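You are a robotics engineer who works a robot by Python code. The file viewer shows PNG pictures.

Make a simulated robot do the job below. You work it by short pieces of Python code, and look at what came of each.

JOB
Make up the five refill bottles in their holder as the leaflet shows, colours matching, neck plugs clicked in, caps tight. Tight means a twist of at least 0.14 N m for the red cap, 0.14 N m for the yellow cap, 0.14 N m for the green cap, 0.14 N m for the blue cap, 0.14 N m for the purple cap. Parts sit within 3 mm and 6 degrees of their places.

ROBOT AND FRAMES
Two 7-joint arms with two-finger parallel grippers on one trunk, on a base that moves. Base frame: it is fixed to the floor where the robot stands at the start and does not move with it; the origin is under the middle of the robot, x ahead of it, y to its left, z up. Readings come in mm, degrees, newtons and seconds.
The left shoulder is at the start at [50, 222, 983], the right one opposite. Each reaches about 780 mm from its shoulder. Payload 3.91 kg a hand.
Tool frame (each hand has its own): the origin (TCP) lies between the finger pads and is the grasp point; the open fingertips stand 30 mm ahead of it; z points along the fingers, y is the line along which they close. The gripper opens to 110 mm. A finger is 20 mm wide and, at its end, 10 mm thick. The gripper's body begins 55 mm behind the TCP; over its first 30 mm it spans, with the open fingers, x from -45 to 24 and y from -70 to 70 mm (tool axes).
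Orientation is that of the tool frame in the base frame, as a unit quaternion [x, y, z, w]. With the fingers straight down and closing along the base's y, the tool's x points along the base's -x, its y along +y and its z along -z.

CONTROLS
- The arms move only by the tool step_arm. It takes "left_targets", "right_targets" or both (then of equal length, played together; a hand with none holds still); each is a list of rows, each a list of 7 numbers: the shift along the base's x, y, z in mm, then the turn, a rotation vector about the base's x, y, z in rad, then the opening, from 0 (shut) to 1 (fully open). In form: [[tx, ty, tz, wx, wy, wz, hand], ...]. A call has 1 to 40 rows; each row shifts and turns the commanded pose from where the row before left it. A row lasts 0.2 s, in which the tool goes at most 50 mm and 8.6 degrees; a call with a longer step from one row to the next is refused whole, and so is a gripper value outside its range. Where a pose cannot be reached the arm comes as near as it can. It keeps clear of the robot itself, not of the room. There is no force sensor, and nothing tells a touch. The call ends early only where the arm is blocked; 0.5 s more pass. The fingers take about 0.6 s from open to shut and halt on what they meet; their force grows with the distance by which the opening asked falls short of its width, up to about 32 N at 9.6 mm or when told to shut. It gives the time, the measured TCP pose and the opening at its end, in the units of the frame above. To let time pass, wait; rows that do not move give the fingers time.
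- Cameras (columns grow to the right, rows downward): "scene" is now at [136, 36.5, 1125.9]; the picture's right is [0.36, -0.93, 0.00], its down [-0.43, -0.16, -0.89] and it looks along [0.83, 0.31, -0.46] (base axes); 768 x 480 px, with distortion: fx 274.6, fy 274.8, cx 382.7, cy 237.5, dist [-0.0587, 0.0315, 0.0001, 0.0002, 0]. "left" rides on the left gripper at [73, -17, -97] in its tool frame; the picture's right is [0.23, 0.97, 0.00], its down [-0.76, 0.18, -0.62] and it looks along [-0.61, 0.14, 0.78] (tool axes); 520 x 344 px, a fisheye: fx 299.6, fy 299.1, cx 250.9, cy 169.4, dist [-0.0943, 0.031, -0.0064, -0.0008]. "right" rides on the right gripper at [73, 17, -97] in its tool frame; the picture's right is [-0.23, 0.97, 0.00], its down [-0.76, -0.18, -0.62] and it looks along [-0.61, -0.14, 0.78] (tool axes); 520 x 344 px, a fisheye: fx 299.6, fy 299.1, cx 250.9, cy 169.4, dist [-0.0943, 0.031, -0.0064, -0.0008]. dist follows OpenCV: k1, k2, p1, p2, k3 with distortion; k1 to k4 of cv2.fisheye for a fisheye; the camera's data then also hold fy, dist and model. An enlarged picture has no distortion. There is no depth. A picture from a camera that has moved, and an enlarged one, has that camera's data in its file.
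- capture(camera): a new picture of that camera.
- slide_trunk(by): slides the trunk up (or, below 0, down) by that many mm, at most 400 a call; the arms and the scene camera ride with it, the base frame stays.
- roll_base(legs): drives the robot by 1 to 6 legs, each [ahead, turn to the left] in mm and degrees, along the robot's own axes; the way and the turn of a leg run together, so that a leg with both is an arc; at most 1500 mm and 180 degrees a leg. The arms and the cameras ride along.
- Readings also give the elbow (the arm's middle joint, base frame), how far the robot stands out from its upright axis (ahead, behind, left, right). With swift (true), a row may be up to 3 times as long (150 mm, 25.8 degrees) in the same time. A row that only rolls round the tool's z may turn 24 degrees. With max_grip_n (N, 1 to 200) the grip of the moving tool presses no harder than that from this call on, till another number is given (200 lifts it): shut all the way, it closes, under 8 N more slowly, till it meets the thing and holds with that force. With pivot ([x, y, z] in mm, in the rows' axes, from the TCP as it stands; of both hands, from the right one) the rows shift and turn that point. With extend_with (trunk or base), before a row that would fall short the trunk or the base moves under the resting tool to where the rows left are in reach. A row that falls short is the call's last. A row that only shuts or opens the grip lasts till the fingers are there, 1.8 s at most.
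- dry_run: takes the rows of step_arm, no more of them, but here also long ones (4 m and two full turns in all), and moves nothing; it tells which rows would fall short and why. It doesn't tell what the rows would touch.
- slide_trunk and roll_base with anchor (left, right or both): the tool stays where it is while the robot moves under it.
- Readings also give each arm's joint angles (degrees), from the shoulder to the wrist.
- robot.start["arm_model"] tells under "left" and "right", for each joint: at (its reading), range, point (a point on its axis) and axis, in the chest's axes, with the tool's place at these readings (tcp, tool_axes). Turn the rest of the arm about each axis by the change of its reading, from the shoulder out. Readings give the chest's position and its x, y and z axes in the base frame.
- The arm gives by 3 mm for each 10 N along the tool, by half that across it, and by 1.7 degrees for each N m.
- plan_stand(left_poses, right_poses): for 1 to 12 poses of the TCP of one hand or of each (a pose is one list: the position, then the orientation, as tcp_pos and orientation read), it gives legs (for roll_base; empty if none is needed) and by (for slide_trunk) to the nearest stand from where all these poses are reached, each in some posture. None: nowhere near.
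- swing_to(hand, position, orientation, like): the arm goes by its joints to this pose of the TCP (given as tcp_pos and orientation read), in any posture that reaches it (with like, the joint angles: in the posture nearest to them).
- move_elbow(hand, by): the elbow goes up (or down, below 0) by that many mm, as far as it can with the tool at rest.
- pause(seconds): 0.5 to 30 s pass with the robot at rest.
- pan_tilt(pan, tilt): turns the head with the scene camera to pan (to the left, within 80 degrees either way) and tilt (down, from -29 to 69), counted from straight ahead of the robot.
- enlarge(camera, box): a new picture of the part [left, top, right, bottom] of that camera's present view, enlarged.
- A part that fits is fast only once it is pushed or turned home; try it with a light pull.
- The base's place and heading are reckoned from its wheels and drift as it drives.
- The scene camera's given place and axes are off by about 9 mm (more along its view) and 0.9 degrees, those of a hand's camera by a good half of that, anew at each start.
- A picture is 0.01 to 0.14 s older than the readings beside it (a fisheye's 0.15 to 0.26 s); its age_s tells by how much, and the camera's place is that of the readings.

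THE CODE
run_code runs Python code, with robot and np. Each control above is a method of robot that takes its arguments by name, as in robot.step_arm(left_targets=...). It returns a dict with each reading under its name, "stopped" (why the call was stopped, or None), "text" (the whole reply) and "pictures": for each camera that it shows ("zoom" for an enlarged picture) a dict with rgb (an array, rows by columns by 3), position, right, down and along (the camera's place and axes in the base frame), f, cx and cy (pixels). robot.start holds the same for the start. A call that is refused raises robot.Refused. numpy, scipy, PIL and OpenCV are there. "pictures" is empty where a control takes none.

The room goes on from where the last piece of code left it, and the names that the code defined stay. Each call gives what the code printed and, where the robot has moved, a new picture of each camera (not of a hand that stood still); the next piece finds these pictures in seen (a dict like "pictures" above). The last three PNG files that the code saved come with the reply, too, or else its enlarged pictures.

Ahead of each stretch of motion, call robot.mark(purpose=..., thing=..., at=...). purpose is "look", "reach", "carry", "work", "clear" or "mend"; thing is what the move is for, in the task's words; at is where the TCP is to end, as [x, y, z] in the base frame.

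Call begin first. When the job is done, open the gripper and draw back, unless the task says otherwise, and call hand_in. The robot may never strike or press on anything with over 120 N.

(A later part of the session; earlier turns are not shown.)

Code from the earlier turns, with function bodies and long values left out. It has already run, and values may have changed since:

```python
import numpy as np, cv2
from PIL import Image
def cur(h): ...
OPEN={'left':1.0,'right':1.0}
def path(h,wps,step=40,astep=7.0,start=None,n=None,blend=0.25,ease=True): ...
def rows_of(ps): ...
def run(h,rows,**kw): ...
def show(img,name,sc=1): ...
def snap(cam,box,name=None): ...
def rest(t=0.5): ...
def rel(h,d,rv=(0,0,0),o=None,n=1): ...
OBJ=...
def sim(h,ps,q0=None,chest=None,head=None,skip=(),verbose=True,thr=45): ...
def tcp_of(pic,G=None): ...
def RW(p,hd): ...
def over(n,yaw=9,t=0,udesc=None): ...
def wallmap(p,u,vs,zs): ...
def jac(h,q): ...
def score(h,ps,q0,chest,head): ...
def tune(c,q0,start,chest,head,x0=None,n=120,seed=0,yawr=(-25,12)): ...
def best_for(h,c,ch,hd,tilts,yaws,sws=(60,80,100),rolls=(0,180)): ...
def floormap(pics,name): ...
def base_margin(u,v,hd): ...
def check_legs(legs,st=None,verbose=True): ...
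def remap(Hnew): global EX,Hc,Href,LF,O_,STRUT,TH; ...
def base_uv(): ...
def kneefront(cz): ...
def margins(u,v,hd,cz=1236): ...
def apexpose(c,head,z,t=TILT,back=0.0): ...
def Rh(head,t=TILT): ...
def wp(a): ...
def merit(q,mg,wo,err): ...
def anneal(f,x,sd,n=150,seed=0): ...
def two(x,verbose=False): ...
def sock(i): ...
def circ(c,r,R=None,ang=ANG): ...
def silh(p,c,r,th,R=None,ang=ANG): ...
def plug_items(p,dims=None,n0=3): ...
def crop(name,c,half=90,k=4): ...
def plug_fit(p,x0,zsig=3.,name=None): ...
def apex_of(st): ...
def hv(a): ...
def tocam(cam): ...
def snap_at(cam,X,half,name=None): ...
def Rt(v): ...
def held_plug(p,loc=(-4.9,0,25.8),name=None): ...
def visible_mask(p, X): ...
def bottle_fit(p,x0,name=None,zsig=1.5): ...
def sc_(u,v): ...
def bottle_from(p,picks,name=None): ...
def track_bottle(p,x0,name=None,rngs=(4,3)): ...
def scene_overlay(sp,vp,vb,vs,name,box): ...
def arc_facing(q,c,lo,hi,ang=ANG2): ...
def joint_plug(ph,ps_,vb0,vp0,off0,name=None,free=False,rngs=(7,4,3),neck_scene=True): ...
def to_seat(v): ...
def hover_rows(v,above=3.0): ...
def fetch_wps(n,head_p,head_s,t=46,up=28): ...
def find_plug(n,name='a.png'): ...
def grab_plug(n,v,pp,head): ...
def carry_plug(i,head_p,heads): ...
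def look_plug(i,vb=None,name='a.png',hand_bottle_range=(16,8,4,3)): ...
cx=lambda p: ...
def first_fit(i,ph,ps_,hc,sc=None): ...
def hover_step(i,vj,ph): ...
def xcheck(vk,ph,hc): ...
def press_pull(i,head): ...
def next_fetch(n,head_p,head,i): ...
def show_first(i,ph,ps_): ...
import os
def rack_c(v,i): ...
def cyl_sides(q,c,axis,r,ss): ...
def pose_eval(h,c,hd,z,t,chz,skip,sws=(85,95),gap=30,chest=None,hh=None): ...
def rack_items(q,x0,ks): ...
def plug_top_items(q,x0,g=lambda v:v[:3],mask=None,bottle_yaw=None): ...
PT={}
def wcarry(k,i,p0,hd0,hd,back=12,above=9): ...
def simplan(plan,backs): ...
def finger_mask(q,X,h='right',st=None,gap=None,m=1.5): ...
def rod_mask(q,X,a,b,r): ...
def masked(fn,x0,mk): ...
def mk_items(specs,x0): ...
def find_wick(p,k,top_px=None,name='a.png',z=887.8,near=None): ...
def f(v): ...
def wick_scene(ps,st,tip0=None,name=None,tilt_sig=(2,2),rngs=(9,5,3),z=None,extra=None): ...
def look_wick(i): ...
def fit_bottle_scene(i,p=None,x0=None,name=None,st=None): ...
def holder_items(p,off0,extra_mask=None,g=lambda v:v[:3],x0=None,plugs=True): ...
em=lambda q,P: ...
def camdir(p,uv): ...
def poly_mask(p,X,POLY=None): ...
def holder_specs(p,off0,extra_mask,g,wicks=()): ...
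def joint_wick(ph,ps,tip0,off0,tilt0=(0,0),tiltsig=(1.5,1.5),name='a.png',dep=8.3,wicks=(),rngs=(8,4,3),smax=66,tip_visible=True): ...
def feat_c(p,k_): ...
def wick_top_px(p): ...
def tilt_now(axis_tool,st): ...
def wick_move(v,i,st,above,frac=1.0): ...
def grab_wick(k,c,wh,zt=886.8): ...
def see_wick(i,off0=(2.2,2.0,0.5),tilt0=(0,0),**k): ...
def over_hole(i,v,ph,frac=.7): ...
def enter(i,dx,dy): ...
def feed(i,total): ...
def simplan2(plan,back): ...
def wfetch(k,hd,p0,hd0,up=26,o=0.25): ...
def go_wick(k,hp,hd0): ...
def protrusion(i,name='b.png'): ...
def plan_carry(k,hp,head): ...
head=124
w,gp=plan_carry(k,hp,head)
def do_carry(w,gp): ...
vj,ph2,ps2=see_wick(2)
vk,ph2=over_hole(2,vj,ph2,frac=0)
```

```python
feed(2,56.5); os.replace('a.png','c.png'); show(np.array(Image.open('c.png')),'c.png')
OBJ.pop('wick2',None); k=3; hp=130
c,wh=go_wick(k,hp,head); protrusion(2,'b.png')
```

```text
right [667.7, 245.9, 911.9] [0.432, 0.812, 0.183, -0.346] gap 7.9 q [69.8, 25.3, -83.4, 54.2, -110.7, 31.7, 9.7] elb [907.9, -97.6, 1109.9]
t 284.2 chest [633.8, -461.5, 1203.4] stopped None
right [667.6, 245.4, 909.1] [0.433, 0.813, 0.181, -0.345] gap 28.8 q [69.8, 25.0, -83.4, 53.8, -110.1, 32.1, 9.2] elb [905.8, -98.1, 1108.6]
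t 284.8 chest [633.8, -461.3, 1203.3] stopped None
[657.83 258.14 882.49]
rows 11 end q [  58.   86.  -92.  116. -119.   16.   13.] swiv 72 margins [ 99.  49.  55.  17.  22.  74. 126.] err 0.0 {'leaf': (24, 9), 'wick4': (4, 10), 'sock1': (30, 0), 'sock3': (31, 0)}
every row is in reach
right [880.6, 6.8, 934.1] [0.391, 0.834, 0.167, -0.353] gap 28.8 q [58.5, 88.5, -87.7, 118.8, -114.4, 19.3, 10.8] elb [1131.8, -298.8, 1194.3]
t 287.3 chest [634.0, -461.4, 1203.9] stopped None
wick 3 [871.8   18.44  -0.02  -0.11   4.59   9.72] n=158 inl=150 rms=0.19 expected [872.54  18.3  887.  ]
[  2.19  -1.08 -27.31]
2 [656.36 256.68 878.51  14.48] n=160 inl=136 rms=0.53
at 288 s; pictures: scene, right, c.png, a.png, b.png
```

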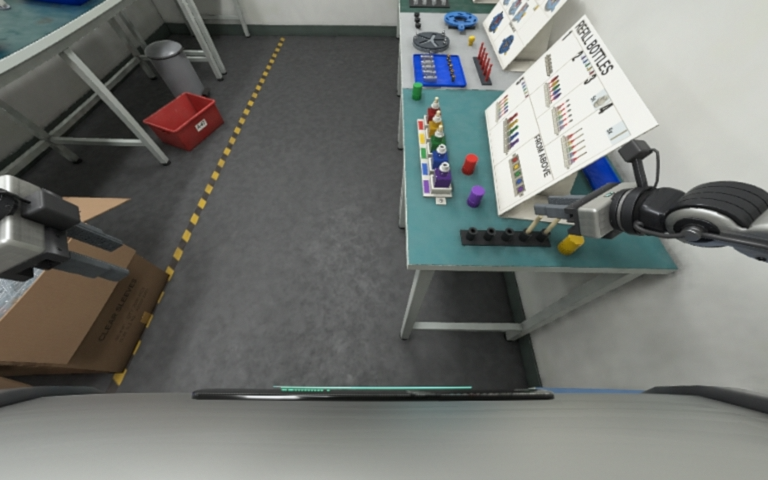

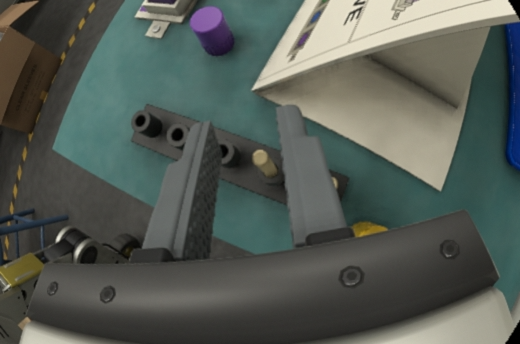

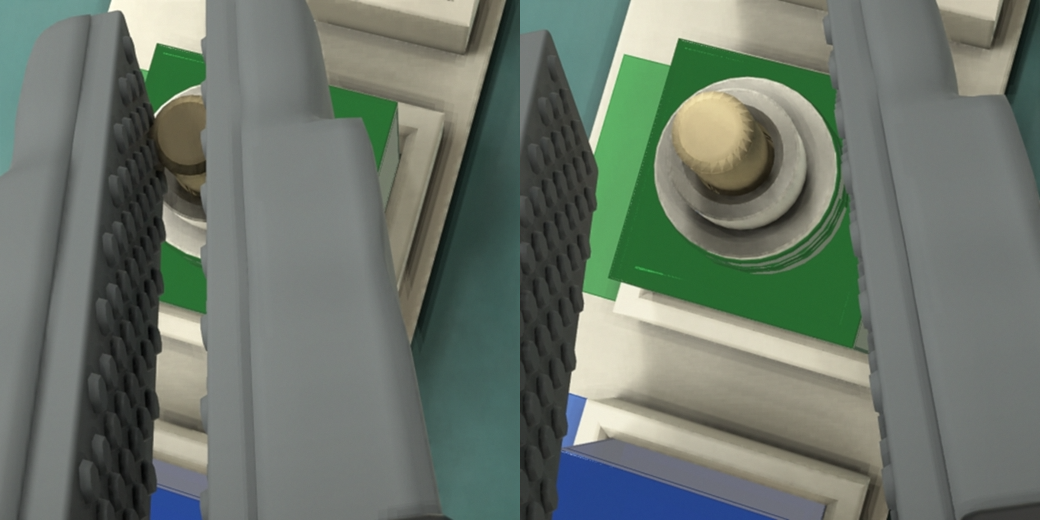

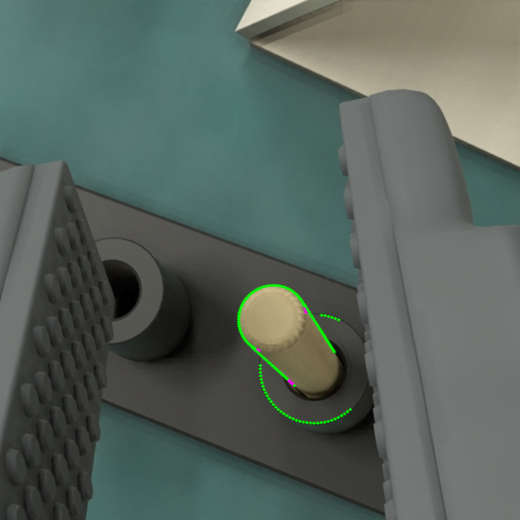

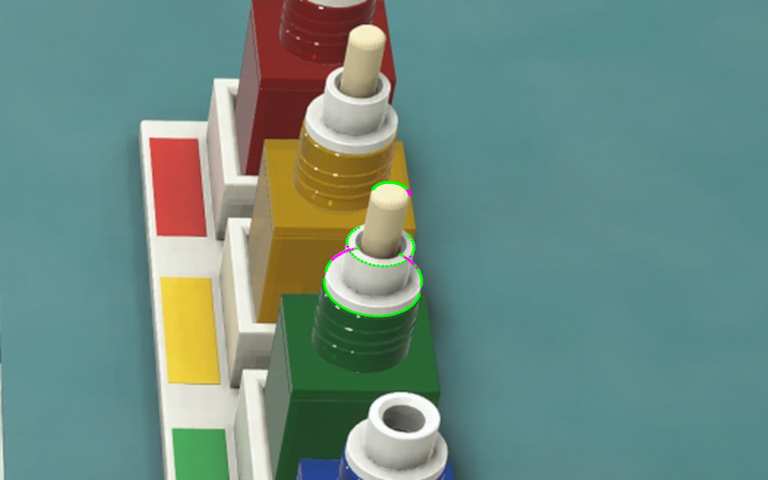

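```python
r=grab_wick(k,c,wh,zt=886.8)
assert 6.5<r['right_finger_gap']<9
head=128; w,gp=plan_carry(k,hp,head)
do_carry(w,gp)
vj,ph2,ps2=see_wick(3)
```

```text
right [884.8, 5.6, 904.0] [0.391, 0.834, 0.167, -0.352] gap 28.8 q [55.3, 86.4, -89.2, 115.7, -120.6, 15.4, 14.8] elb [1131.2, -292.6, 1183.2]
t 289.0 chest [633.9, -461.4, 1203.9] stopped None
wick 3 [871.34  18.39  -0.03  -0.11   4.58   9.72] n=175 inl=167 rms=0.24 expected [871.8   18.44 886.8 ]
left [-0.78  0.28  0.59]
right [884.5, 5.8, 904.5] [0.391, 0.834, 0.167, -0.352] gap 7.7 q [55.3, 86.4, -89.2, 115.8, -120.6, 15.4, 14.8] elb [1131.2, -292.6, 1183.2]
t 290.7 chest [634.0, -461.4, 1203.9] stopped None
rows 11 end q [  66.   36.  -82.   76. -122.   34.   21.] swiv 96 margins [ 98.  59.  58.  14.  34.  70. 135.] err 0.0 {'leaf': (31, 0), 'wick4': (12, 0), 'sock2': (26, 10), 'sock4': (28, 10)}
every row is in reach
[array([875.,  17., 838.]), array([765.,  18., 895.]), array([673., 187., 888.])]
right [681.2, 175.8, 992.1] [0.401, 0.828, 0.17, -0.354] gap 7.7 q [75.1, 41.8, -83.1, 86.0, -117.5, 42.1, 23.5] elb [986.7, -117.2, 1146.5]
t 293.4 chest [634.0, -461.4, 1203.5] stopped None
tip [666.65 183.69 887.4 ] tilt [-2.73 -0.06] off [ 0.91  1.96 -1.37] dep 6.45 sd [0.13 0.47 0.35 0.33 0.16 0.1  0.08 0.41]
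to mouth [-0.97 12.71 -8.89]
at 294 s; pictures: scene, right, b.png, a.png
```

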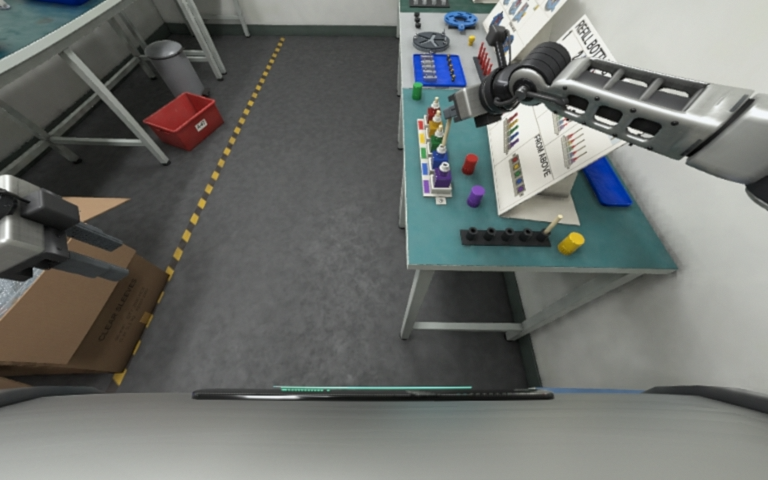

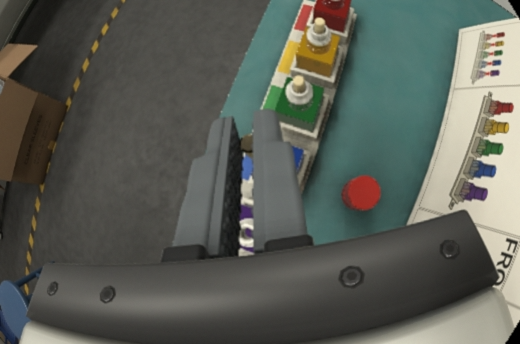

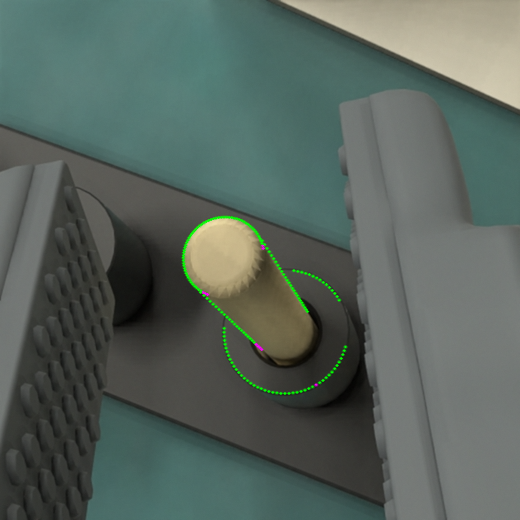

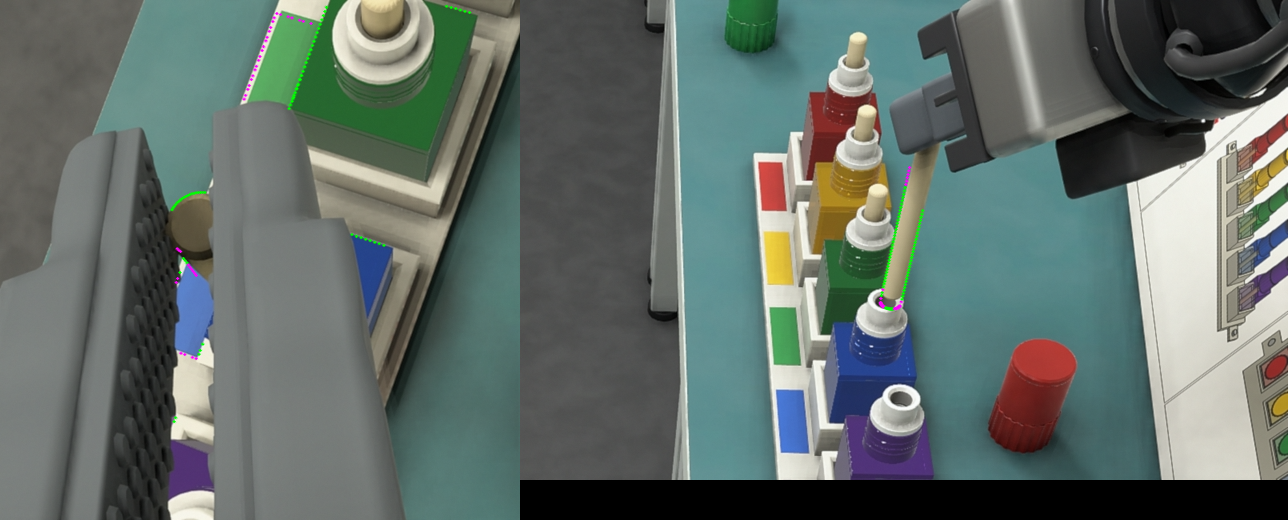

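```python
va=joint_wick(ph2,ps2,np.zeros(3),np.array([1.5,1.9,-1.5]),(0,0),(1.2,1.2),dep=9,wicks=range(3),tip_visible=False,name='b.png'); print(PT[3]-va[:3])
vb_,info=wick_scene(ps2,(tcp_of(ph2)[0]-va[5:8],tcp_of(ph2)[1]),va[:3],rngs=(4,3),name='c.png'); print(vb_,info)
show(cv2.resize(np.array(Image.open('c.png'))[220:380,300:460],None,fx=4,fy=4,interpolation=cv2.INTER_CUBIC),'c.png')
```

```text
tip [666.66 187.41 891.15] tilt [0.36 0.56] off [ 0.73  2.14 -2.37] dep 9.3 sd [0.11 0.24 0.51 0.19 0.16 0.08 0.07 0.31]
[ -0.99   8.99 -12.64]
[666.49 185.63 891.15  -0.05   0.61] n=117 inl=117 rms=0.27
at 294 s; pictures: b.png, c.png
```

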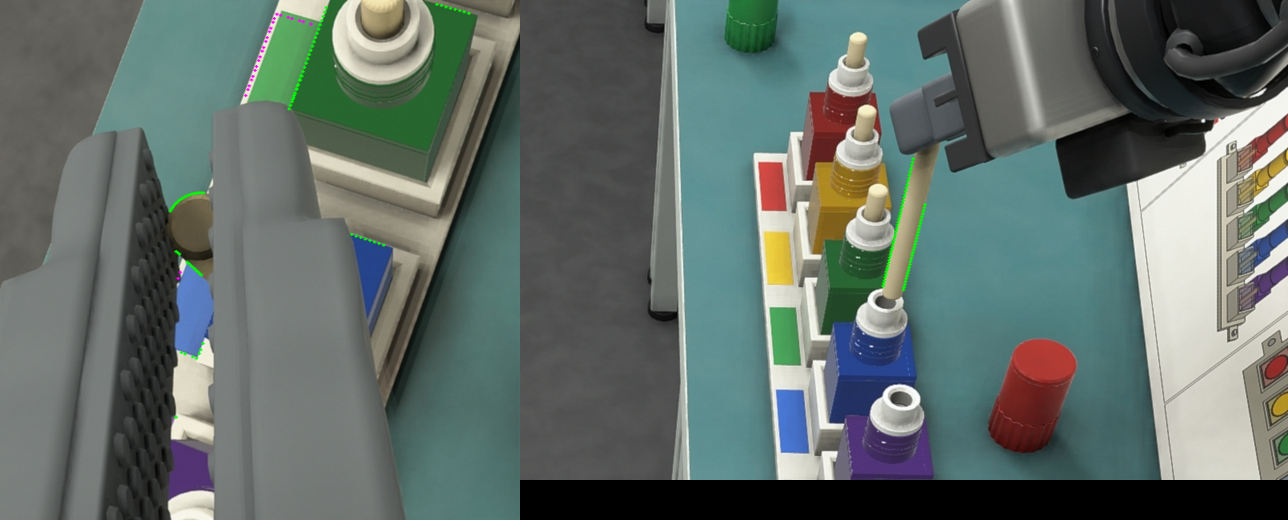

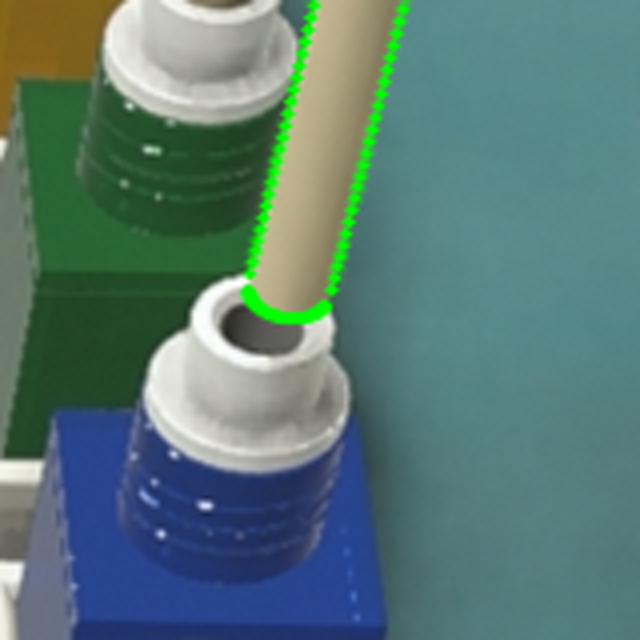

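```python
vj=va.copy(); vj[:5]=[666.6,187.0,890.1,0.2,0.55]
vk,ph2=over_hole(3,vj,ph2,frac=.7)
```

```text
[-1.62  9.65 -7.99] [-0.14 -0.39 -0.  ]
right [679.3, 185.7, 983.7] [0.401, 0.83, 0.17, -0.349] gap 7.7 q [74.8, 39.9, -83.4, 82.1, -116.1, 41.4, 20.9] elb [975.8, -112.1, 1142.0]
t 294.7 chest [634.0, -461.3, 1203.5] stopped None
tip [666.59 195.8  881.54] tilt [-0.09  0.07] off [ 1.25  1.19 -1.73] dep 8.29 sd [0.12 0.25 0.57 0.18 0.17 0.13 0.14 0.56]
to mouth [-0.92  0.6  -3.03]
at 295 s; pictures: scene, right, b.png, a.png
```

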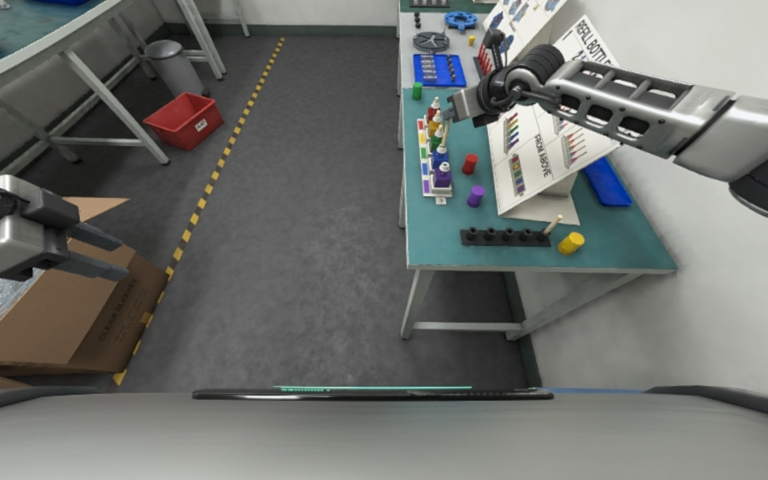

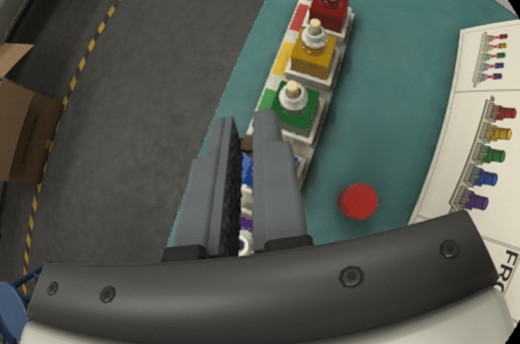

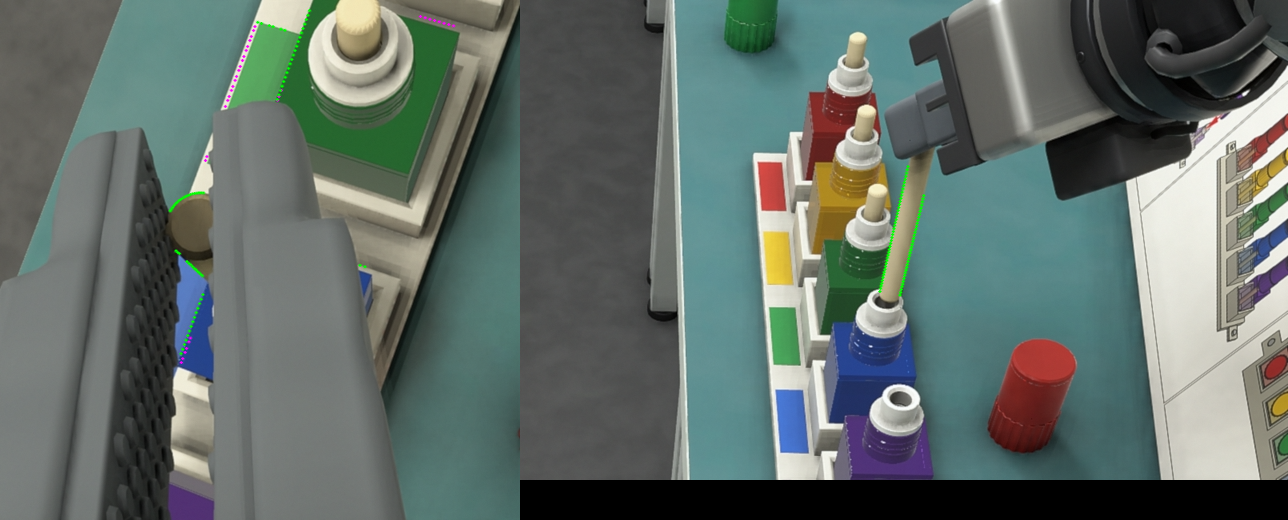

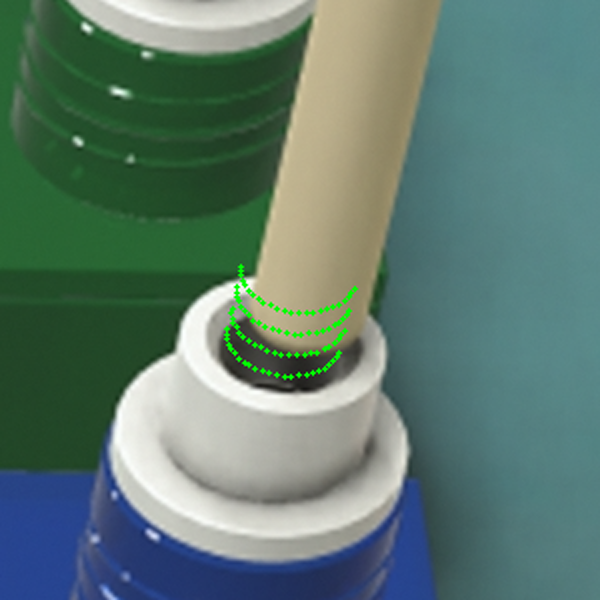

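```python
enter(3,-1.3,0.4)
```

```text
right [677.2, 186.4, 964.0] [0.401, 0.83, 0.17, -0.349] gap 7.7 q [73.0, 39.0, -83.7, 80.6, -117.5, 39.5, 21.1] elb [969.6, -112.0, 1133.7]
t 296.4 chest [634.0, -461.4, 1203.5] stopped None
at 296 s; pictures: scene, right, a.png
```

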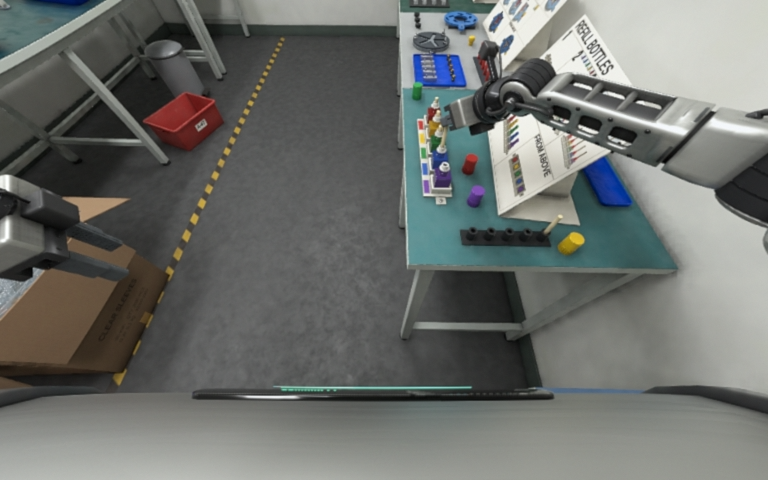

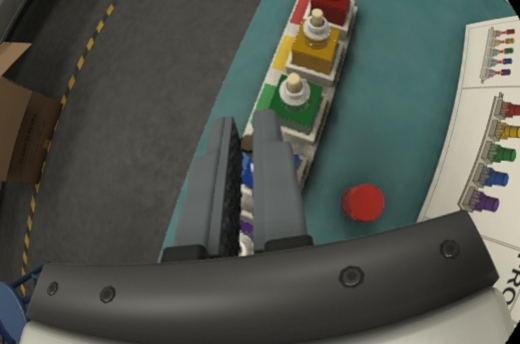

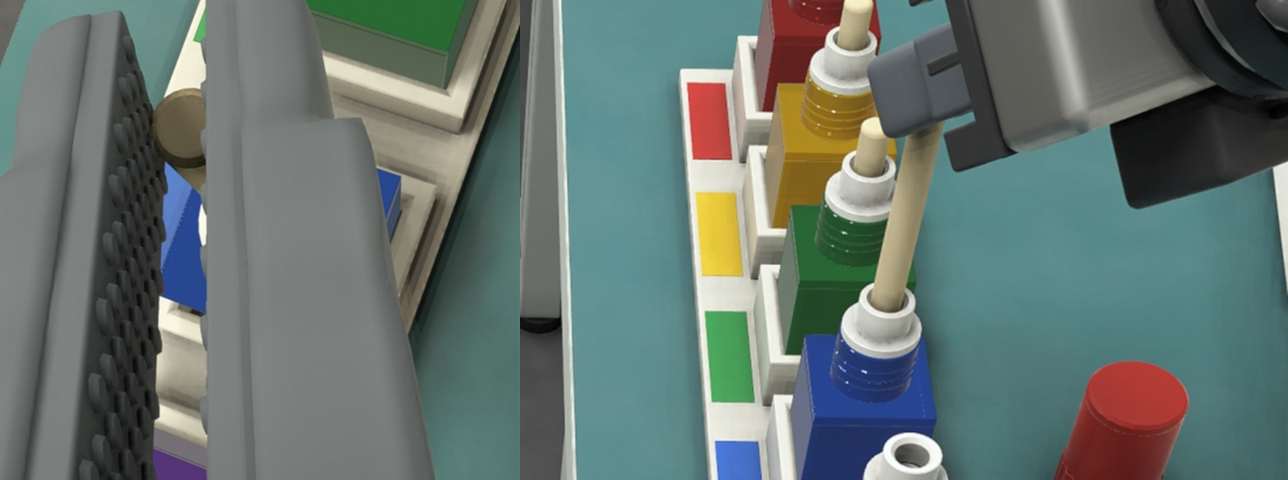

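```python
feed(3,55.3)
OBJ.pop('wick3',None); k=4
for hp in (112,118,124,130):
    w,pg,Rg=wfetch(k,hp,cur('right')[0],head,up=20,o=OPEN['right'])
    q,mg,wo,err=sim('right',path('right',w+[(pg,),(pg+[0,0,36],)],step=48),skip=('wick4','sock3'),thr=40)
```

```text
right [678.1, 184.9, 911.3] [0.401, 0.829, 0.17, -0.35] gap 7.7 q [68.9, 36.8, -86.5, 75.9, -120.3, 33.0, 21.8] elb [965.7, -115.3, 1110.0]
t 298.1 chest [633.4, -460.5, 1202.0] stopped None
right [676.8, 185.5, 909.5] [0.401, 0.829, 0.17, -0.35] gap 28.6 q [68.7, 36.8, -86.5, 75.9, -120.5, 32.9, 21.9] elb [963.7, -117.6, 1109.7]
t 298.7 chest [633.4, -460.4, 1201.9] stopped None
[667.95 198.39 881.03]
rows 11 end q [  54.   92.  -84.  123. -144.   26.   51.] swiv 73 margins [100.  55.  61.  13.  10.  62. 108.] err 0.0 {'leaf': (26, 7), 'sock2': (28, 0), 'sock4': (31, 0)}
rows 11 end q [  56.   93.  -85.  121. -130.   21.   33.] swiv 73 margins [100.  54.  60.  14.  14.  67. 115.] err 0.0 {'leaf': (24, 7), 'sock2': (28, 0), 'sock4': (31, 0)}
rows 11 end q [  59.   93.  -87.  118. -109.   19.    9.] swiv 73 margins [100.  54.  58.  16.  19.  71. 122.] err 0.0 {'leaf': (22, 7), 'sock2': (28, 0), 'sock4': (31, 0)}
rows 11 end q [ 63.  93. -90. 114. -87.  19. -17.] swiv 73 margins [100.  54.  55.  18.  25.  75. 129.] err 0.0 {'leaf': (21, 7), 'sock2': (28, 0), 'sock4': (31, 0)}
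at 299 s; pictures: scene, right, a.png
```

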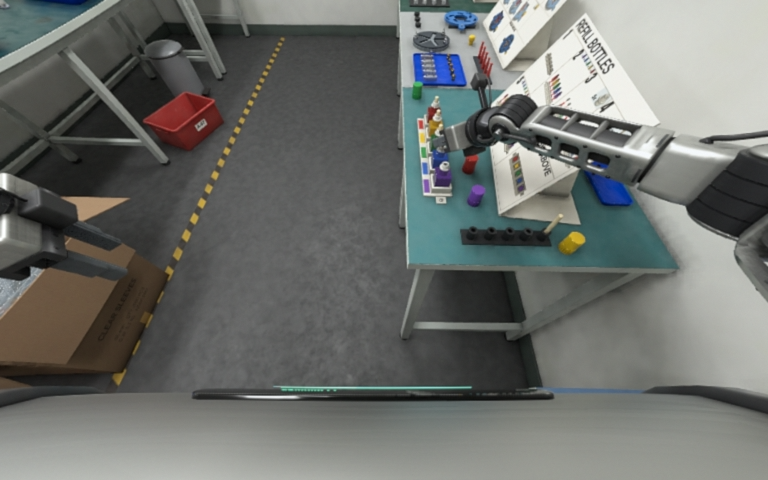

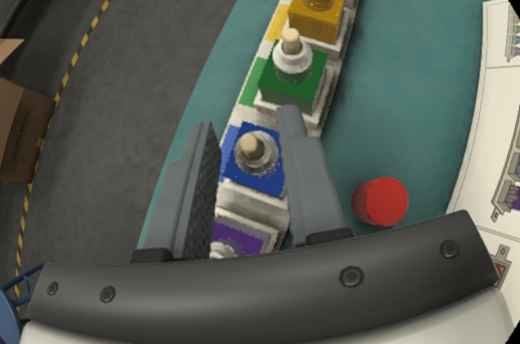

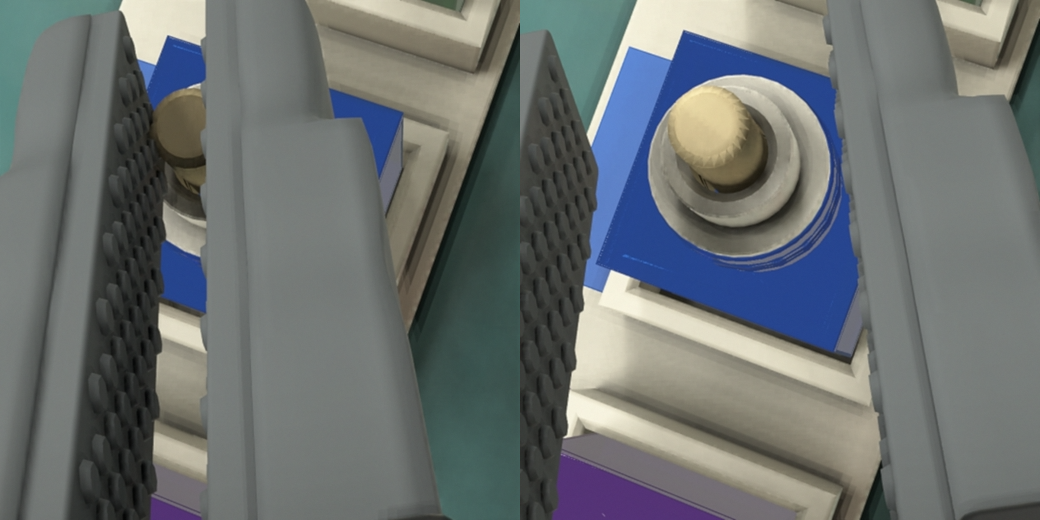

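```python
hp=122
c,wh=go_wick(k,hp,head); protrusion(3,'b.png')
```

```text
rows 11 end q [  55.   90.  -90.  115. -129.   15.   27.] swiv 69 margins [100.  56.  57.  15.  16.  70. 118.] err 0.0 {'leaf': (24, 8), 'sock2': (27, 0), 'sock4': (30, 0)}
every row is in reach
right [918.9, 11.9, 931.2] [0.446, 0.804, 0.191, -0.344] gap 28.6 q [52.4, 92.2, -82.8, 117.6, -121.0, 17.3, 21.2] elb [1136.5, -312.5, 1201.3]
t 301.3 chest [634.3, -462.2, 1203.6] stopped None
wick 4 [912.61  25.06   0.12  -0.07   4.6    9.69] n=165 inl=159 rms=0.19 expected [911.85  24.31 887.  ]
[  0.44  -1.73 -26.75]
3 [665.41 196.43 878.51  14.66] n=156 inl=142 rms=0.55
at 302 s; pictures: scene, right, a.png, b.png
```

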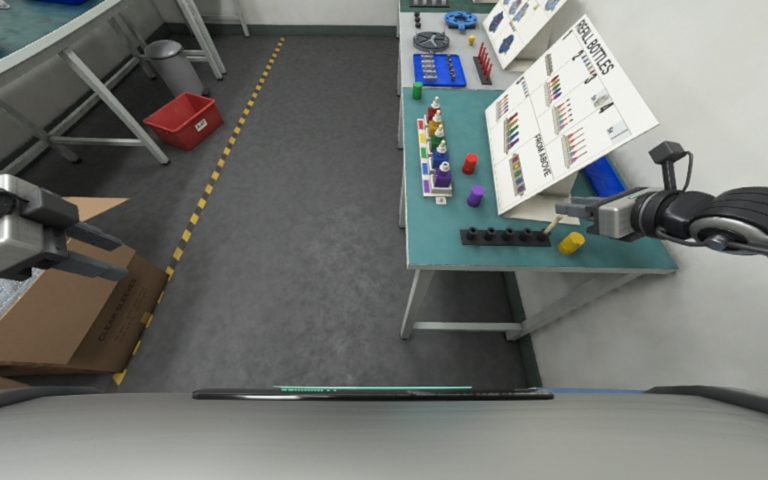

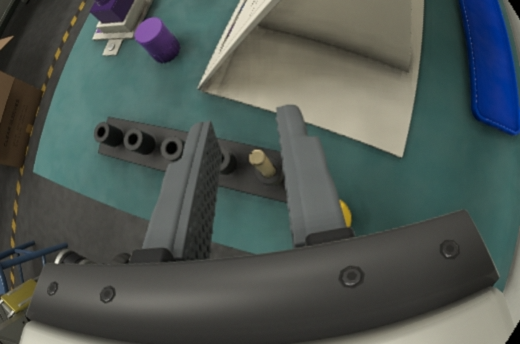

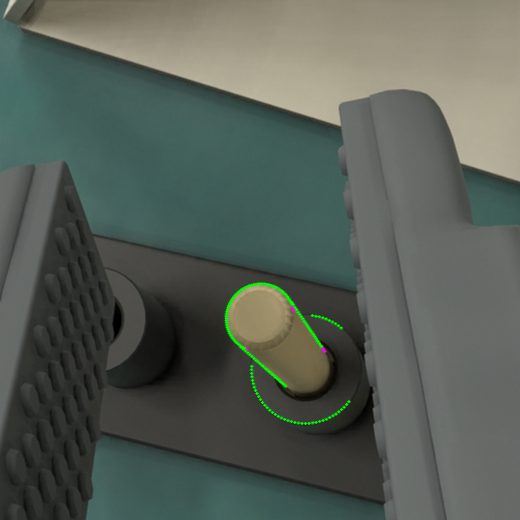

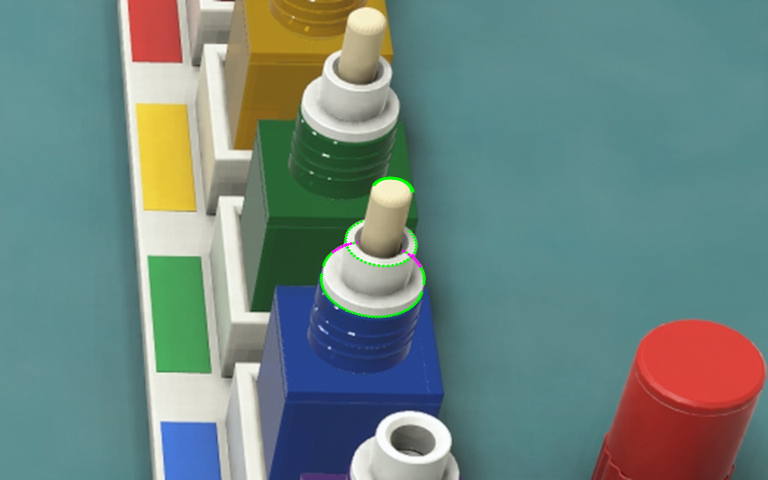

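```python
r=grab_wick(k,c,wh,zt=886.6)
assert 6.5<r['right_finger_gap']<9
head=134; w,gp=plan_carry(k,hp,head)
```

```text
right [920.2, 10.6, 906.3] [0.446, 0.804, 0.191, -0.344] gap 28.6 q [50.3, 89.8, -85.2, 115.1, -131.4, 14.1, 29.6] elb [1133.6, -304.6, 1190.9]
t 302.7 chest [634.3, -462.2, 1203.6] stopped None
wick 4 [912.57  24.26  -0.22  -0.11   4.62   9.75] n=169 inl=161 rms=0.21 expected [912.61  25.06 886.8 ]
left [ 0.03  0.47 -1.08]
right [920.2, 10.6, 906.6] [0.446, 0.804, 0.191, -0.344] gap 7.5 q [50.3, 89.8, -85.1, 115.1, -131.3, 14.1, 29.6] elb [1133.6, -304.6, 1190.9]
t 304.6 chest [634.3, -462.2, 1203.6] stopped None
rows 11 end q [  61.   45.  -80.   92. -126.   36.   21.] swiv 97 margins [102.  55.  63.  14.  33.  69. 133.] err 0.0 {'leaf': (28, 1), 'sock3': (25, 10)}
every row is in reach
[array([912.,  23., 841.]), array([765.,  18., 895.]), array([684., 126., 888.])]
at 305 s; pictures: scene, right, b.png
```

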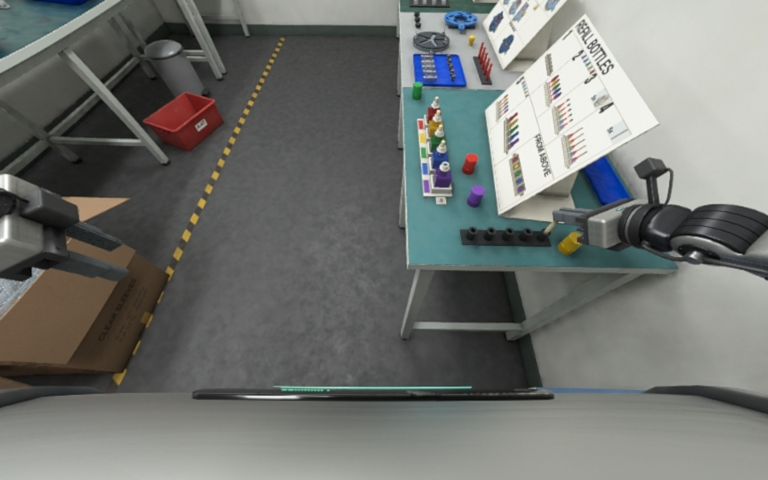

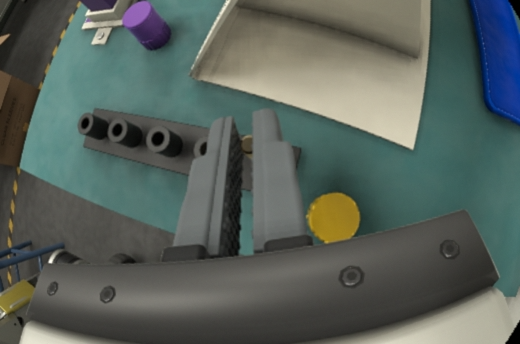

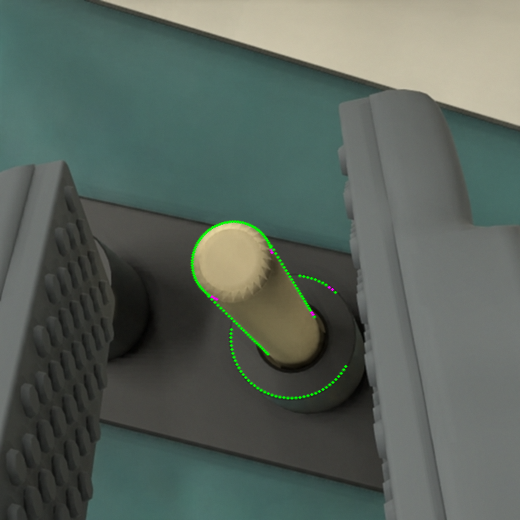

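```python
capY_h=snap('right',[283,167,383,267],'c.png'); capY_s=snap_at('scene',np.r_[OBJ['yelcap'][:2],825],24)
capP_s=snap_at('scene',np.r_[OBJ['purcap'][:2],825],24); capR_s=snap_at('scene',np.r_[OBJ['redcap'][:2],825],24); capG_s=snap_at('scene',np.r_[OBJ['grncap'][:2],825],24)
capP_h=snap('right',[107,0,187,70])
do_carry(w,gp)
vj,ph2,ps2=see_wick(4,off0=(1.5,1.8,-1.0),rngs=(6,4,3))
```

```text
right [692.9, 115.0, 988.5] [0.359, 0.85, 0.152, -0.355] gap 7.8 q [71.9, 50.8, -81.5, 101.0, -118.7, 43.5, 23.0] elb [1024.2, -142.8, 1141.1]
t 307.0 chest [632.9, -460.9, 1202.9] stopped None
tip [681.72 123.97 885.02] tilt [-0.79 -0.86] off [ 1.97  1.51 -1.9 ] dep 7.3 sd [0.09 0.22 0.21 0.15 0.09 0.15 0.1  0.63]
to mouth [-5.81 10.84 -6.51]
at 308 s; pictures: scene, right, c.png, a.png
```

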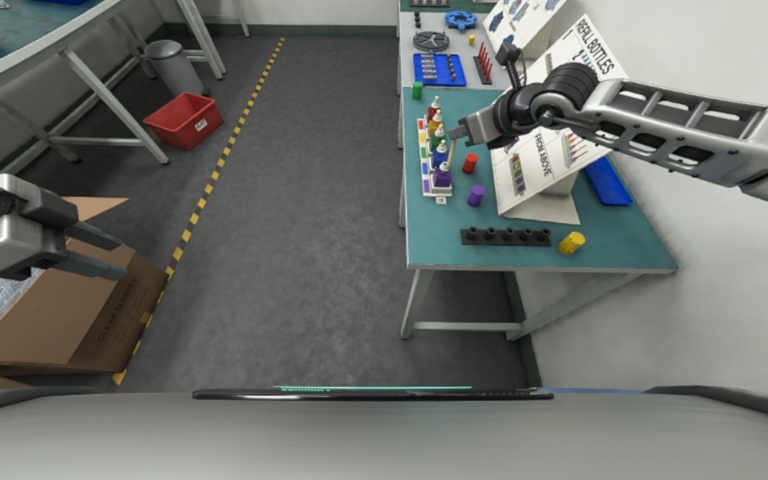

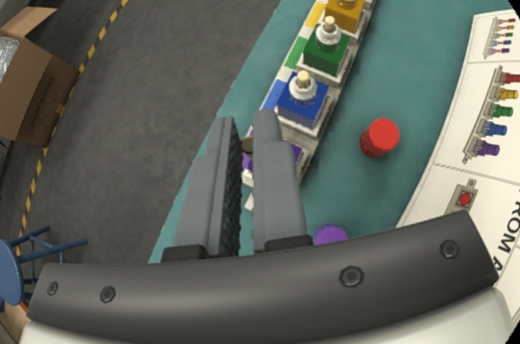

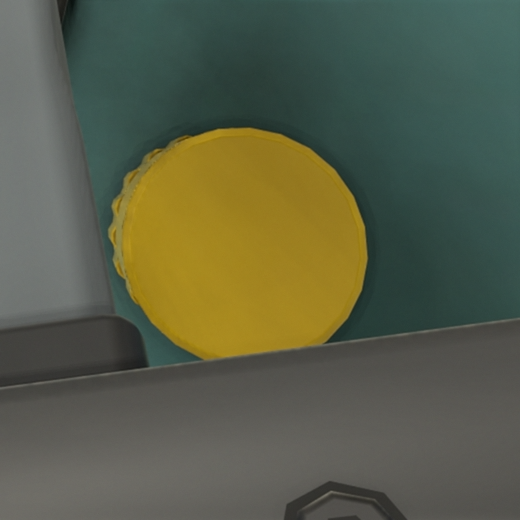

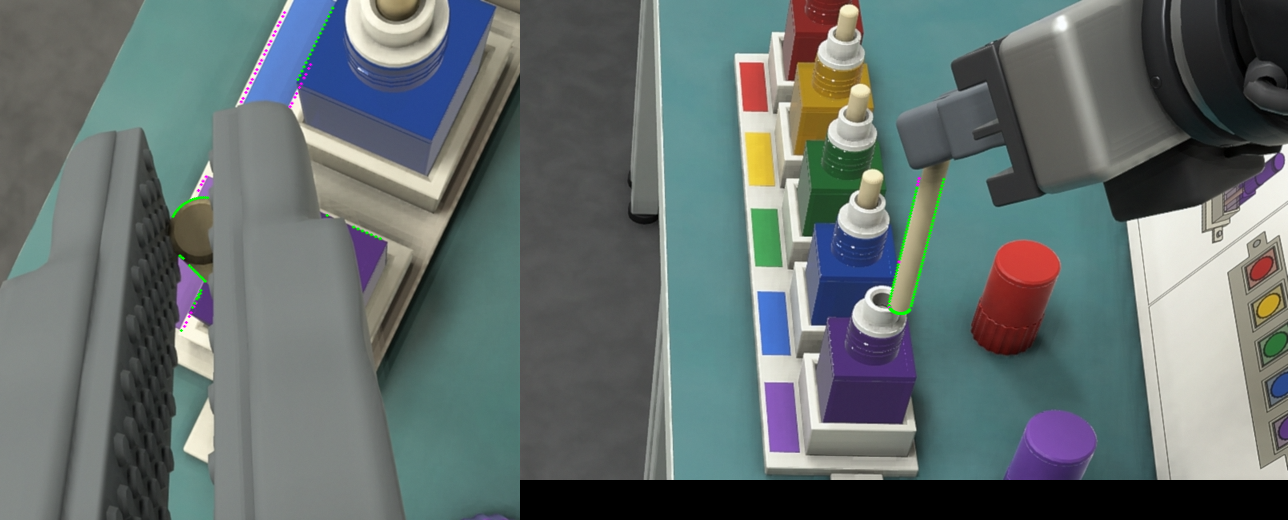

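```python
vk,ph2=over_hole(4,vj,ph2,frac=.6)
```

```text
[-4.87  9.98 -3.18] [ 0.47  0.52 -0.  ]
right [690.7, 126.1, 985.0] [0.358, 0.847, 0.153, -0.362] gap 7.8 q [71.4, 49.4, -81.3, 98.2, -118.1, 41.9, 21.5] elb [1019.8, -139.1, 1139.3]
t 308.3 chest [633.0, -460.9, 1202.9] stopped None
tip [677.02 136.3  881.48] tilt [0.18 0.07] off [2.31 1.4  0.64] dep 9.83 sd [0.12 0.25 0.44 0.19 0.15 0.06 0.06 0.23]
to mouth [-1.1  -1.48 -2.97]
at 309 s; pictures: scene, right, b.png, a.png
```

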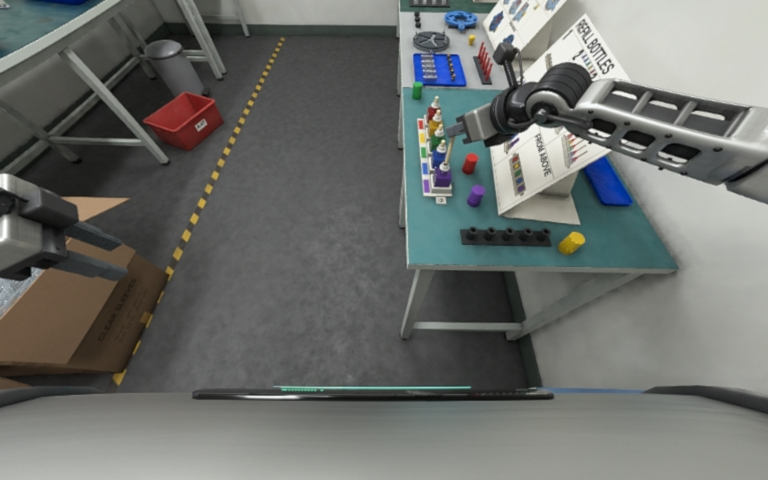

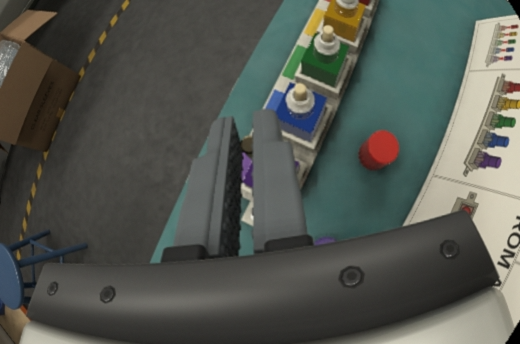

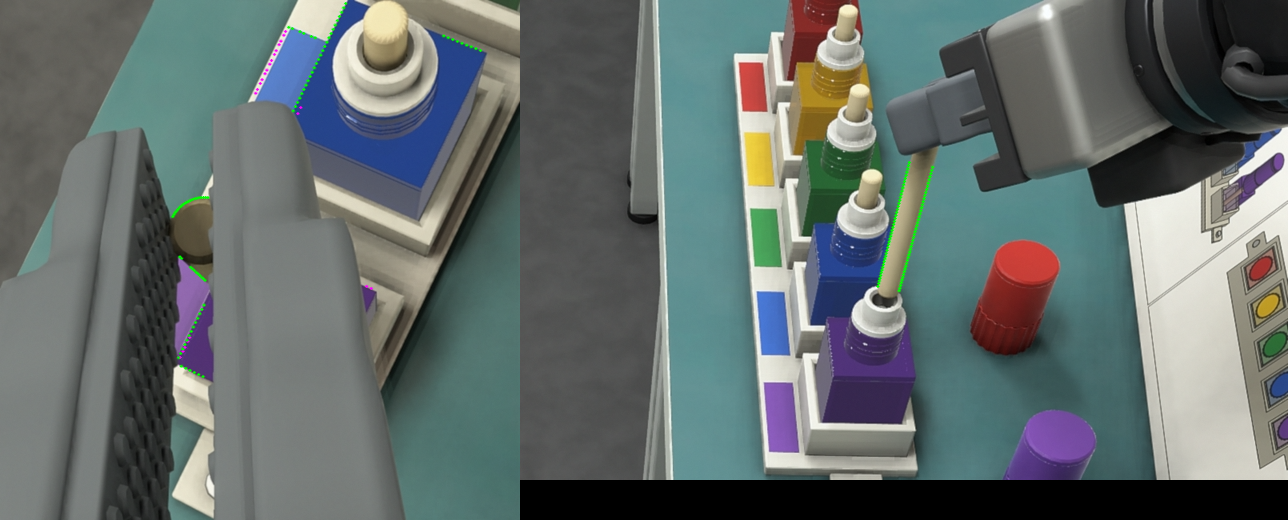

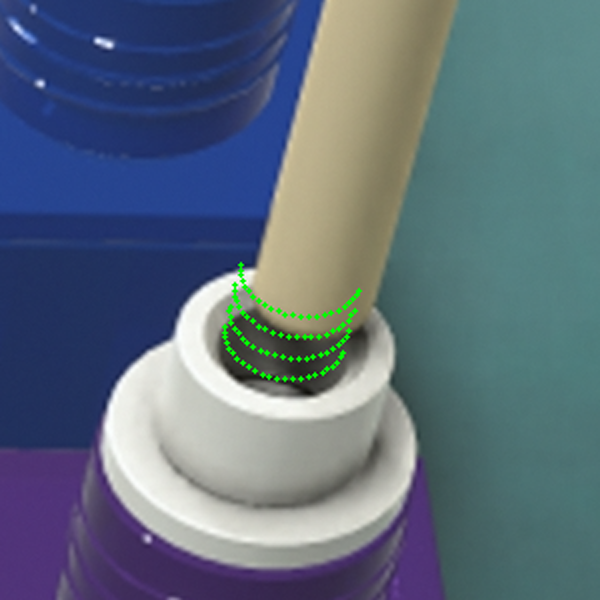

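```python
enter(4,-1.2,-1.3)
```

```text
right [688.4, 125.6, 968.1] [0.359, 0.847, 0.153, -0.361] gap 7.8 q [69.4, 48.7, -81.7, 97.1, -120.1, 40.2, 22.0] elb [1019.0, -141.7, 1130.0]
t 309.9 chest [633.1, -460.9, 1202.9] stopped None
at 310 s; pictures: scene, right, a.png
```

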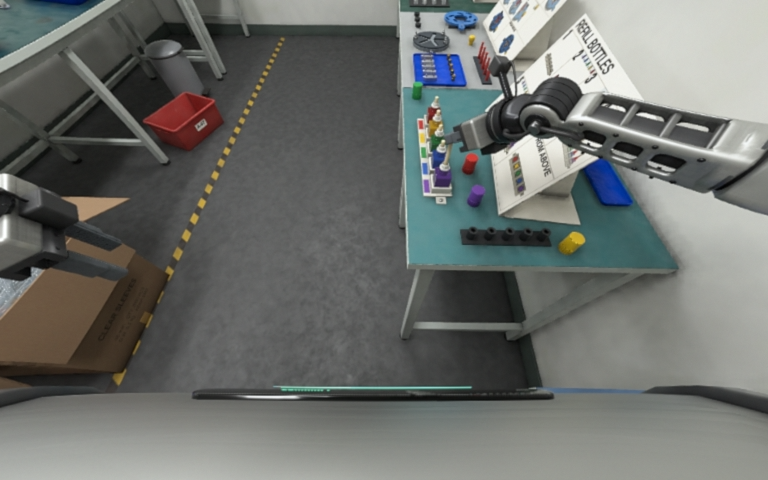

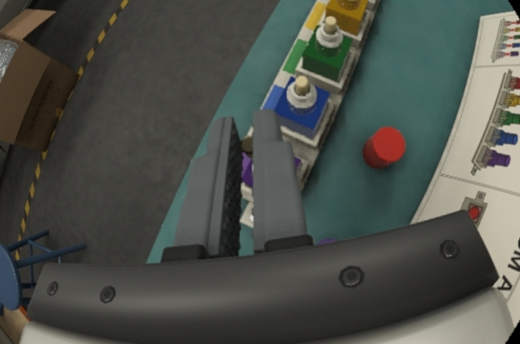

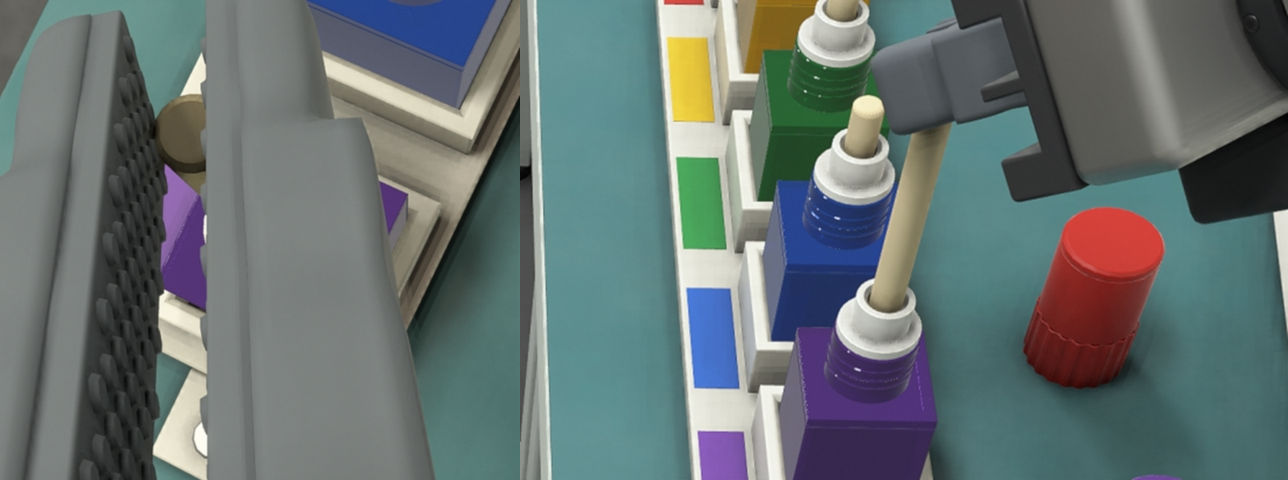

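```python
feed(4,55.3); OBJ.pop('wick4',None)
show(np.vstack([np.hstack([capY_s['rgb'][60:420,184:584],capP_s['rgb'][60:420,184:584]]),np.hstack([capR_s['rgb'][60:420,184:584],capG_s['rgb'][60:420,184:584]])]),'b.png',1.5)
```

```text
right [689.6, 123.8, 912.1] [0.359, 0.846, 0.155, -0.362] gap 7.8 q [63.1, 46.4, -82.5, 92.5, -125.6, 34.3, 22.5] elb [1009.6, -143.1, 1103.6]
t 311.8 chest [633.1, -461.1, 1202.9] stopped None
right [690.0, 123.6, 910.2] [0.358, 0.847, 0.153, -0.362] gap 28.8 q [63.0, 46.4, -82.5, 92.5, -125.7, 34.2, 22.6] elb [1009.0, -146.6, 1106.6]
t 312.4 chest [633.1, -461.0, 1202.9] stopped None
[678.12 135.99 883.02]
at 312 s; pictures: scene, right, a.png, b.png
```

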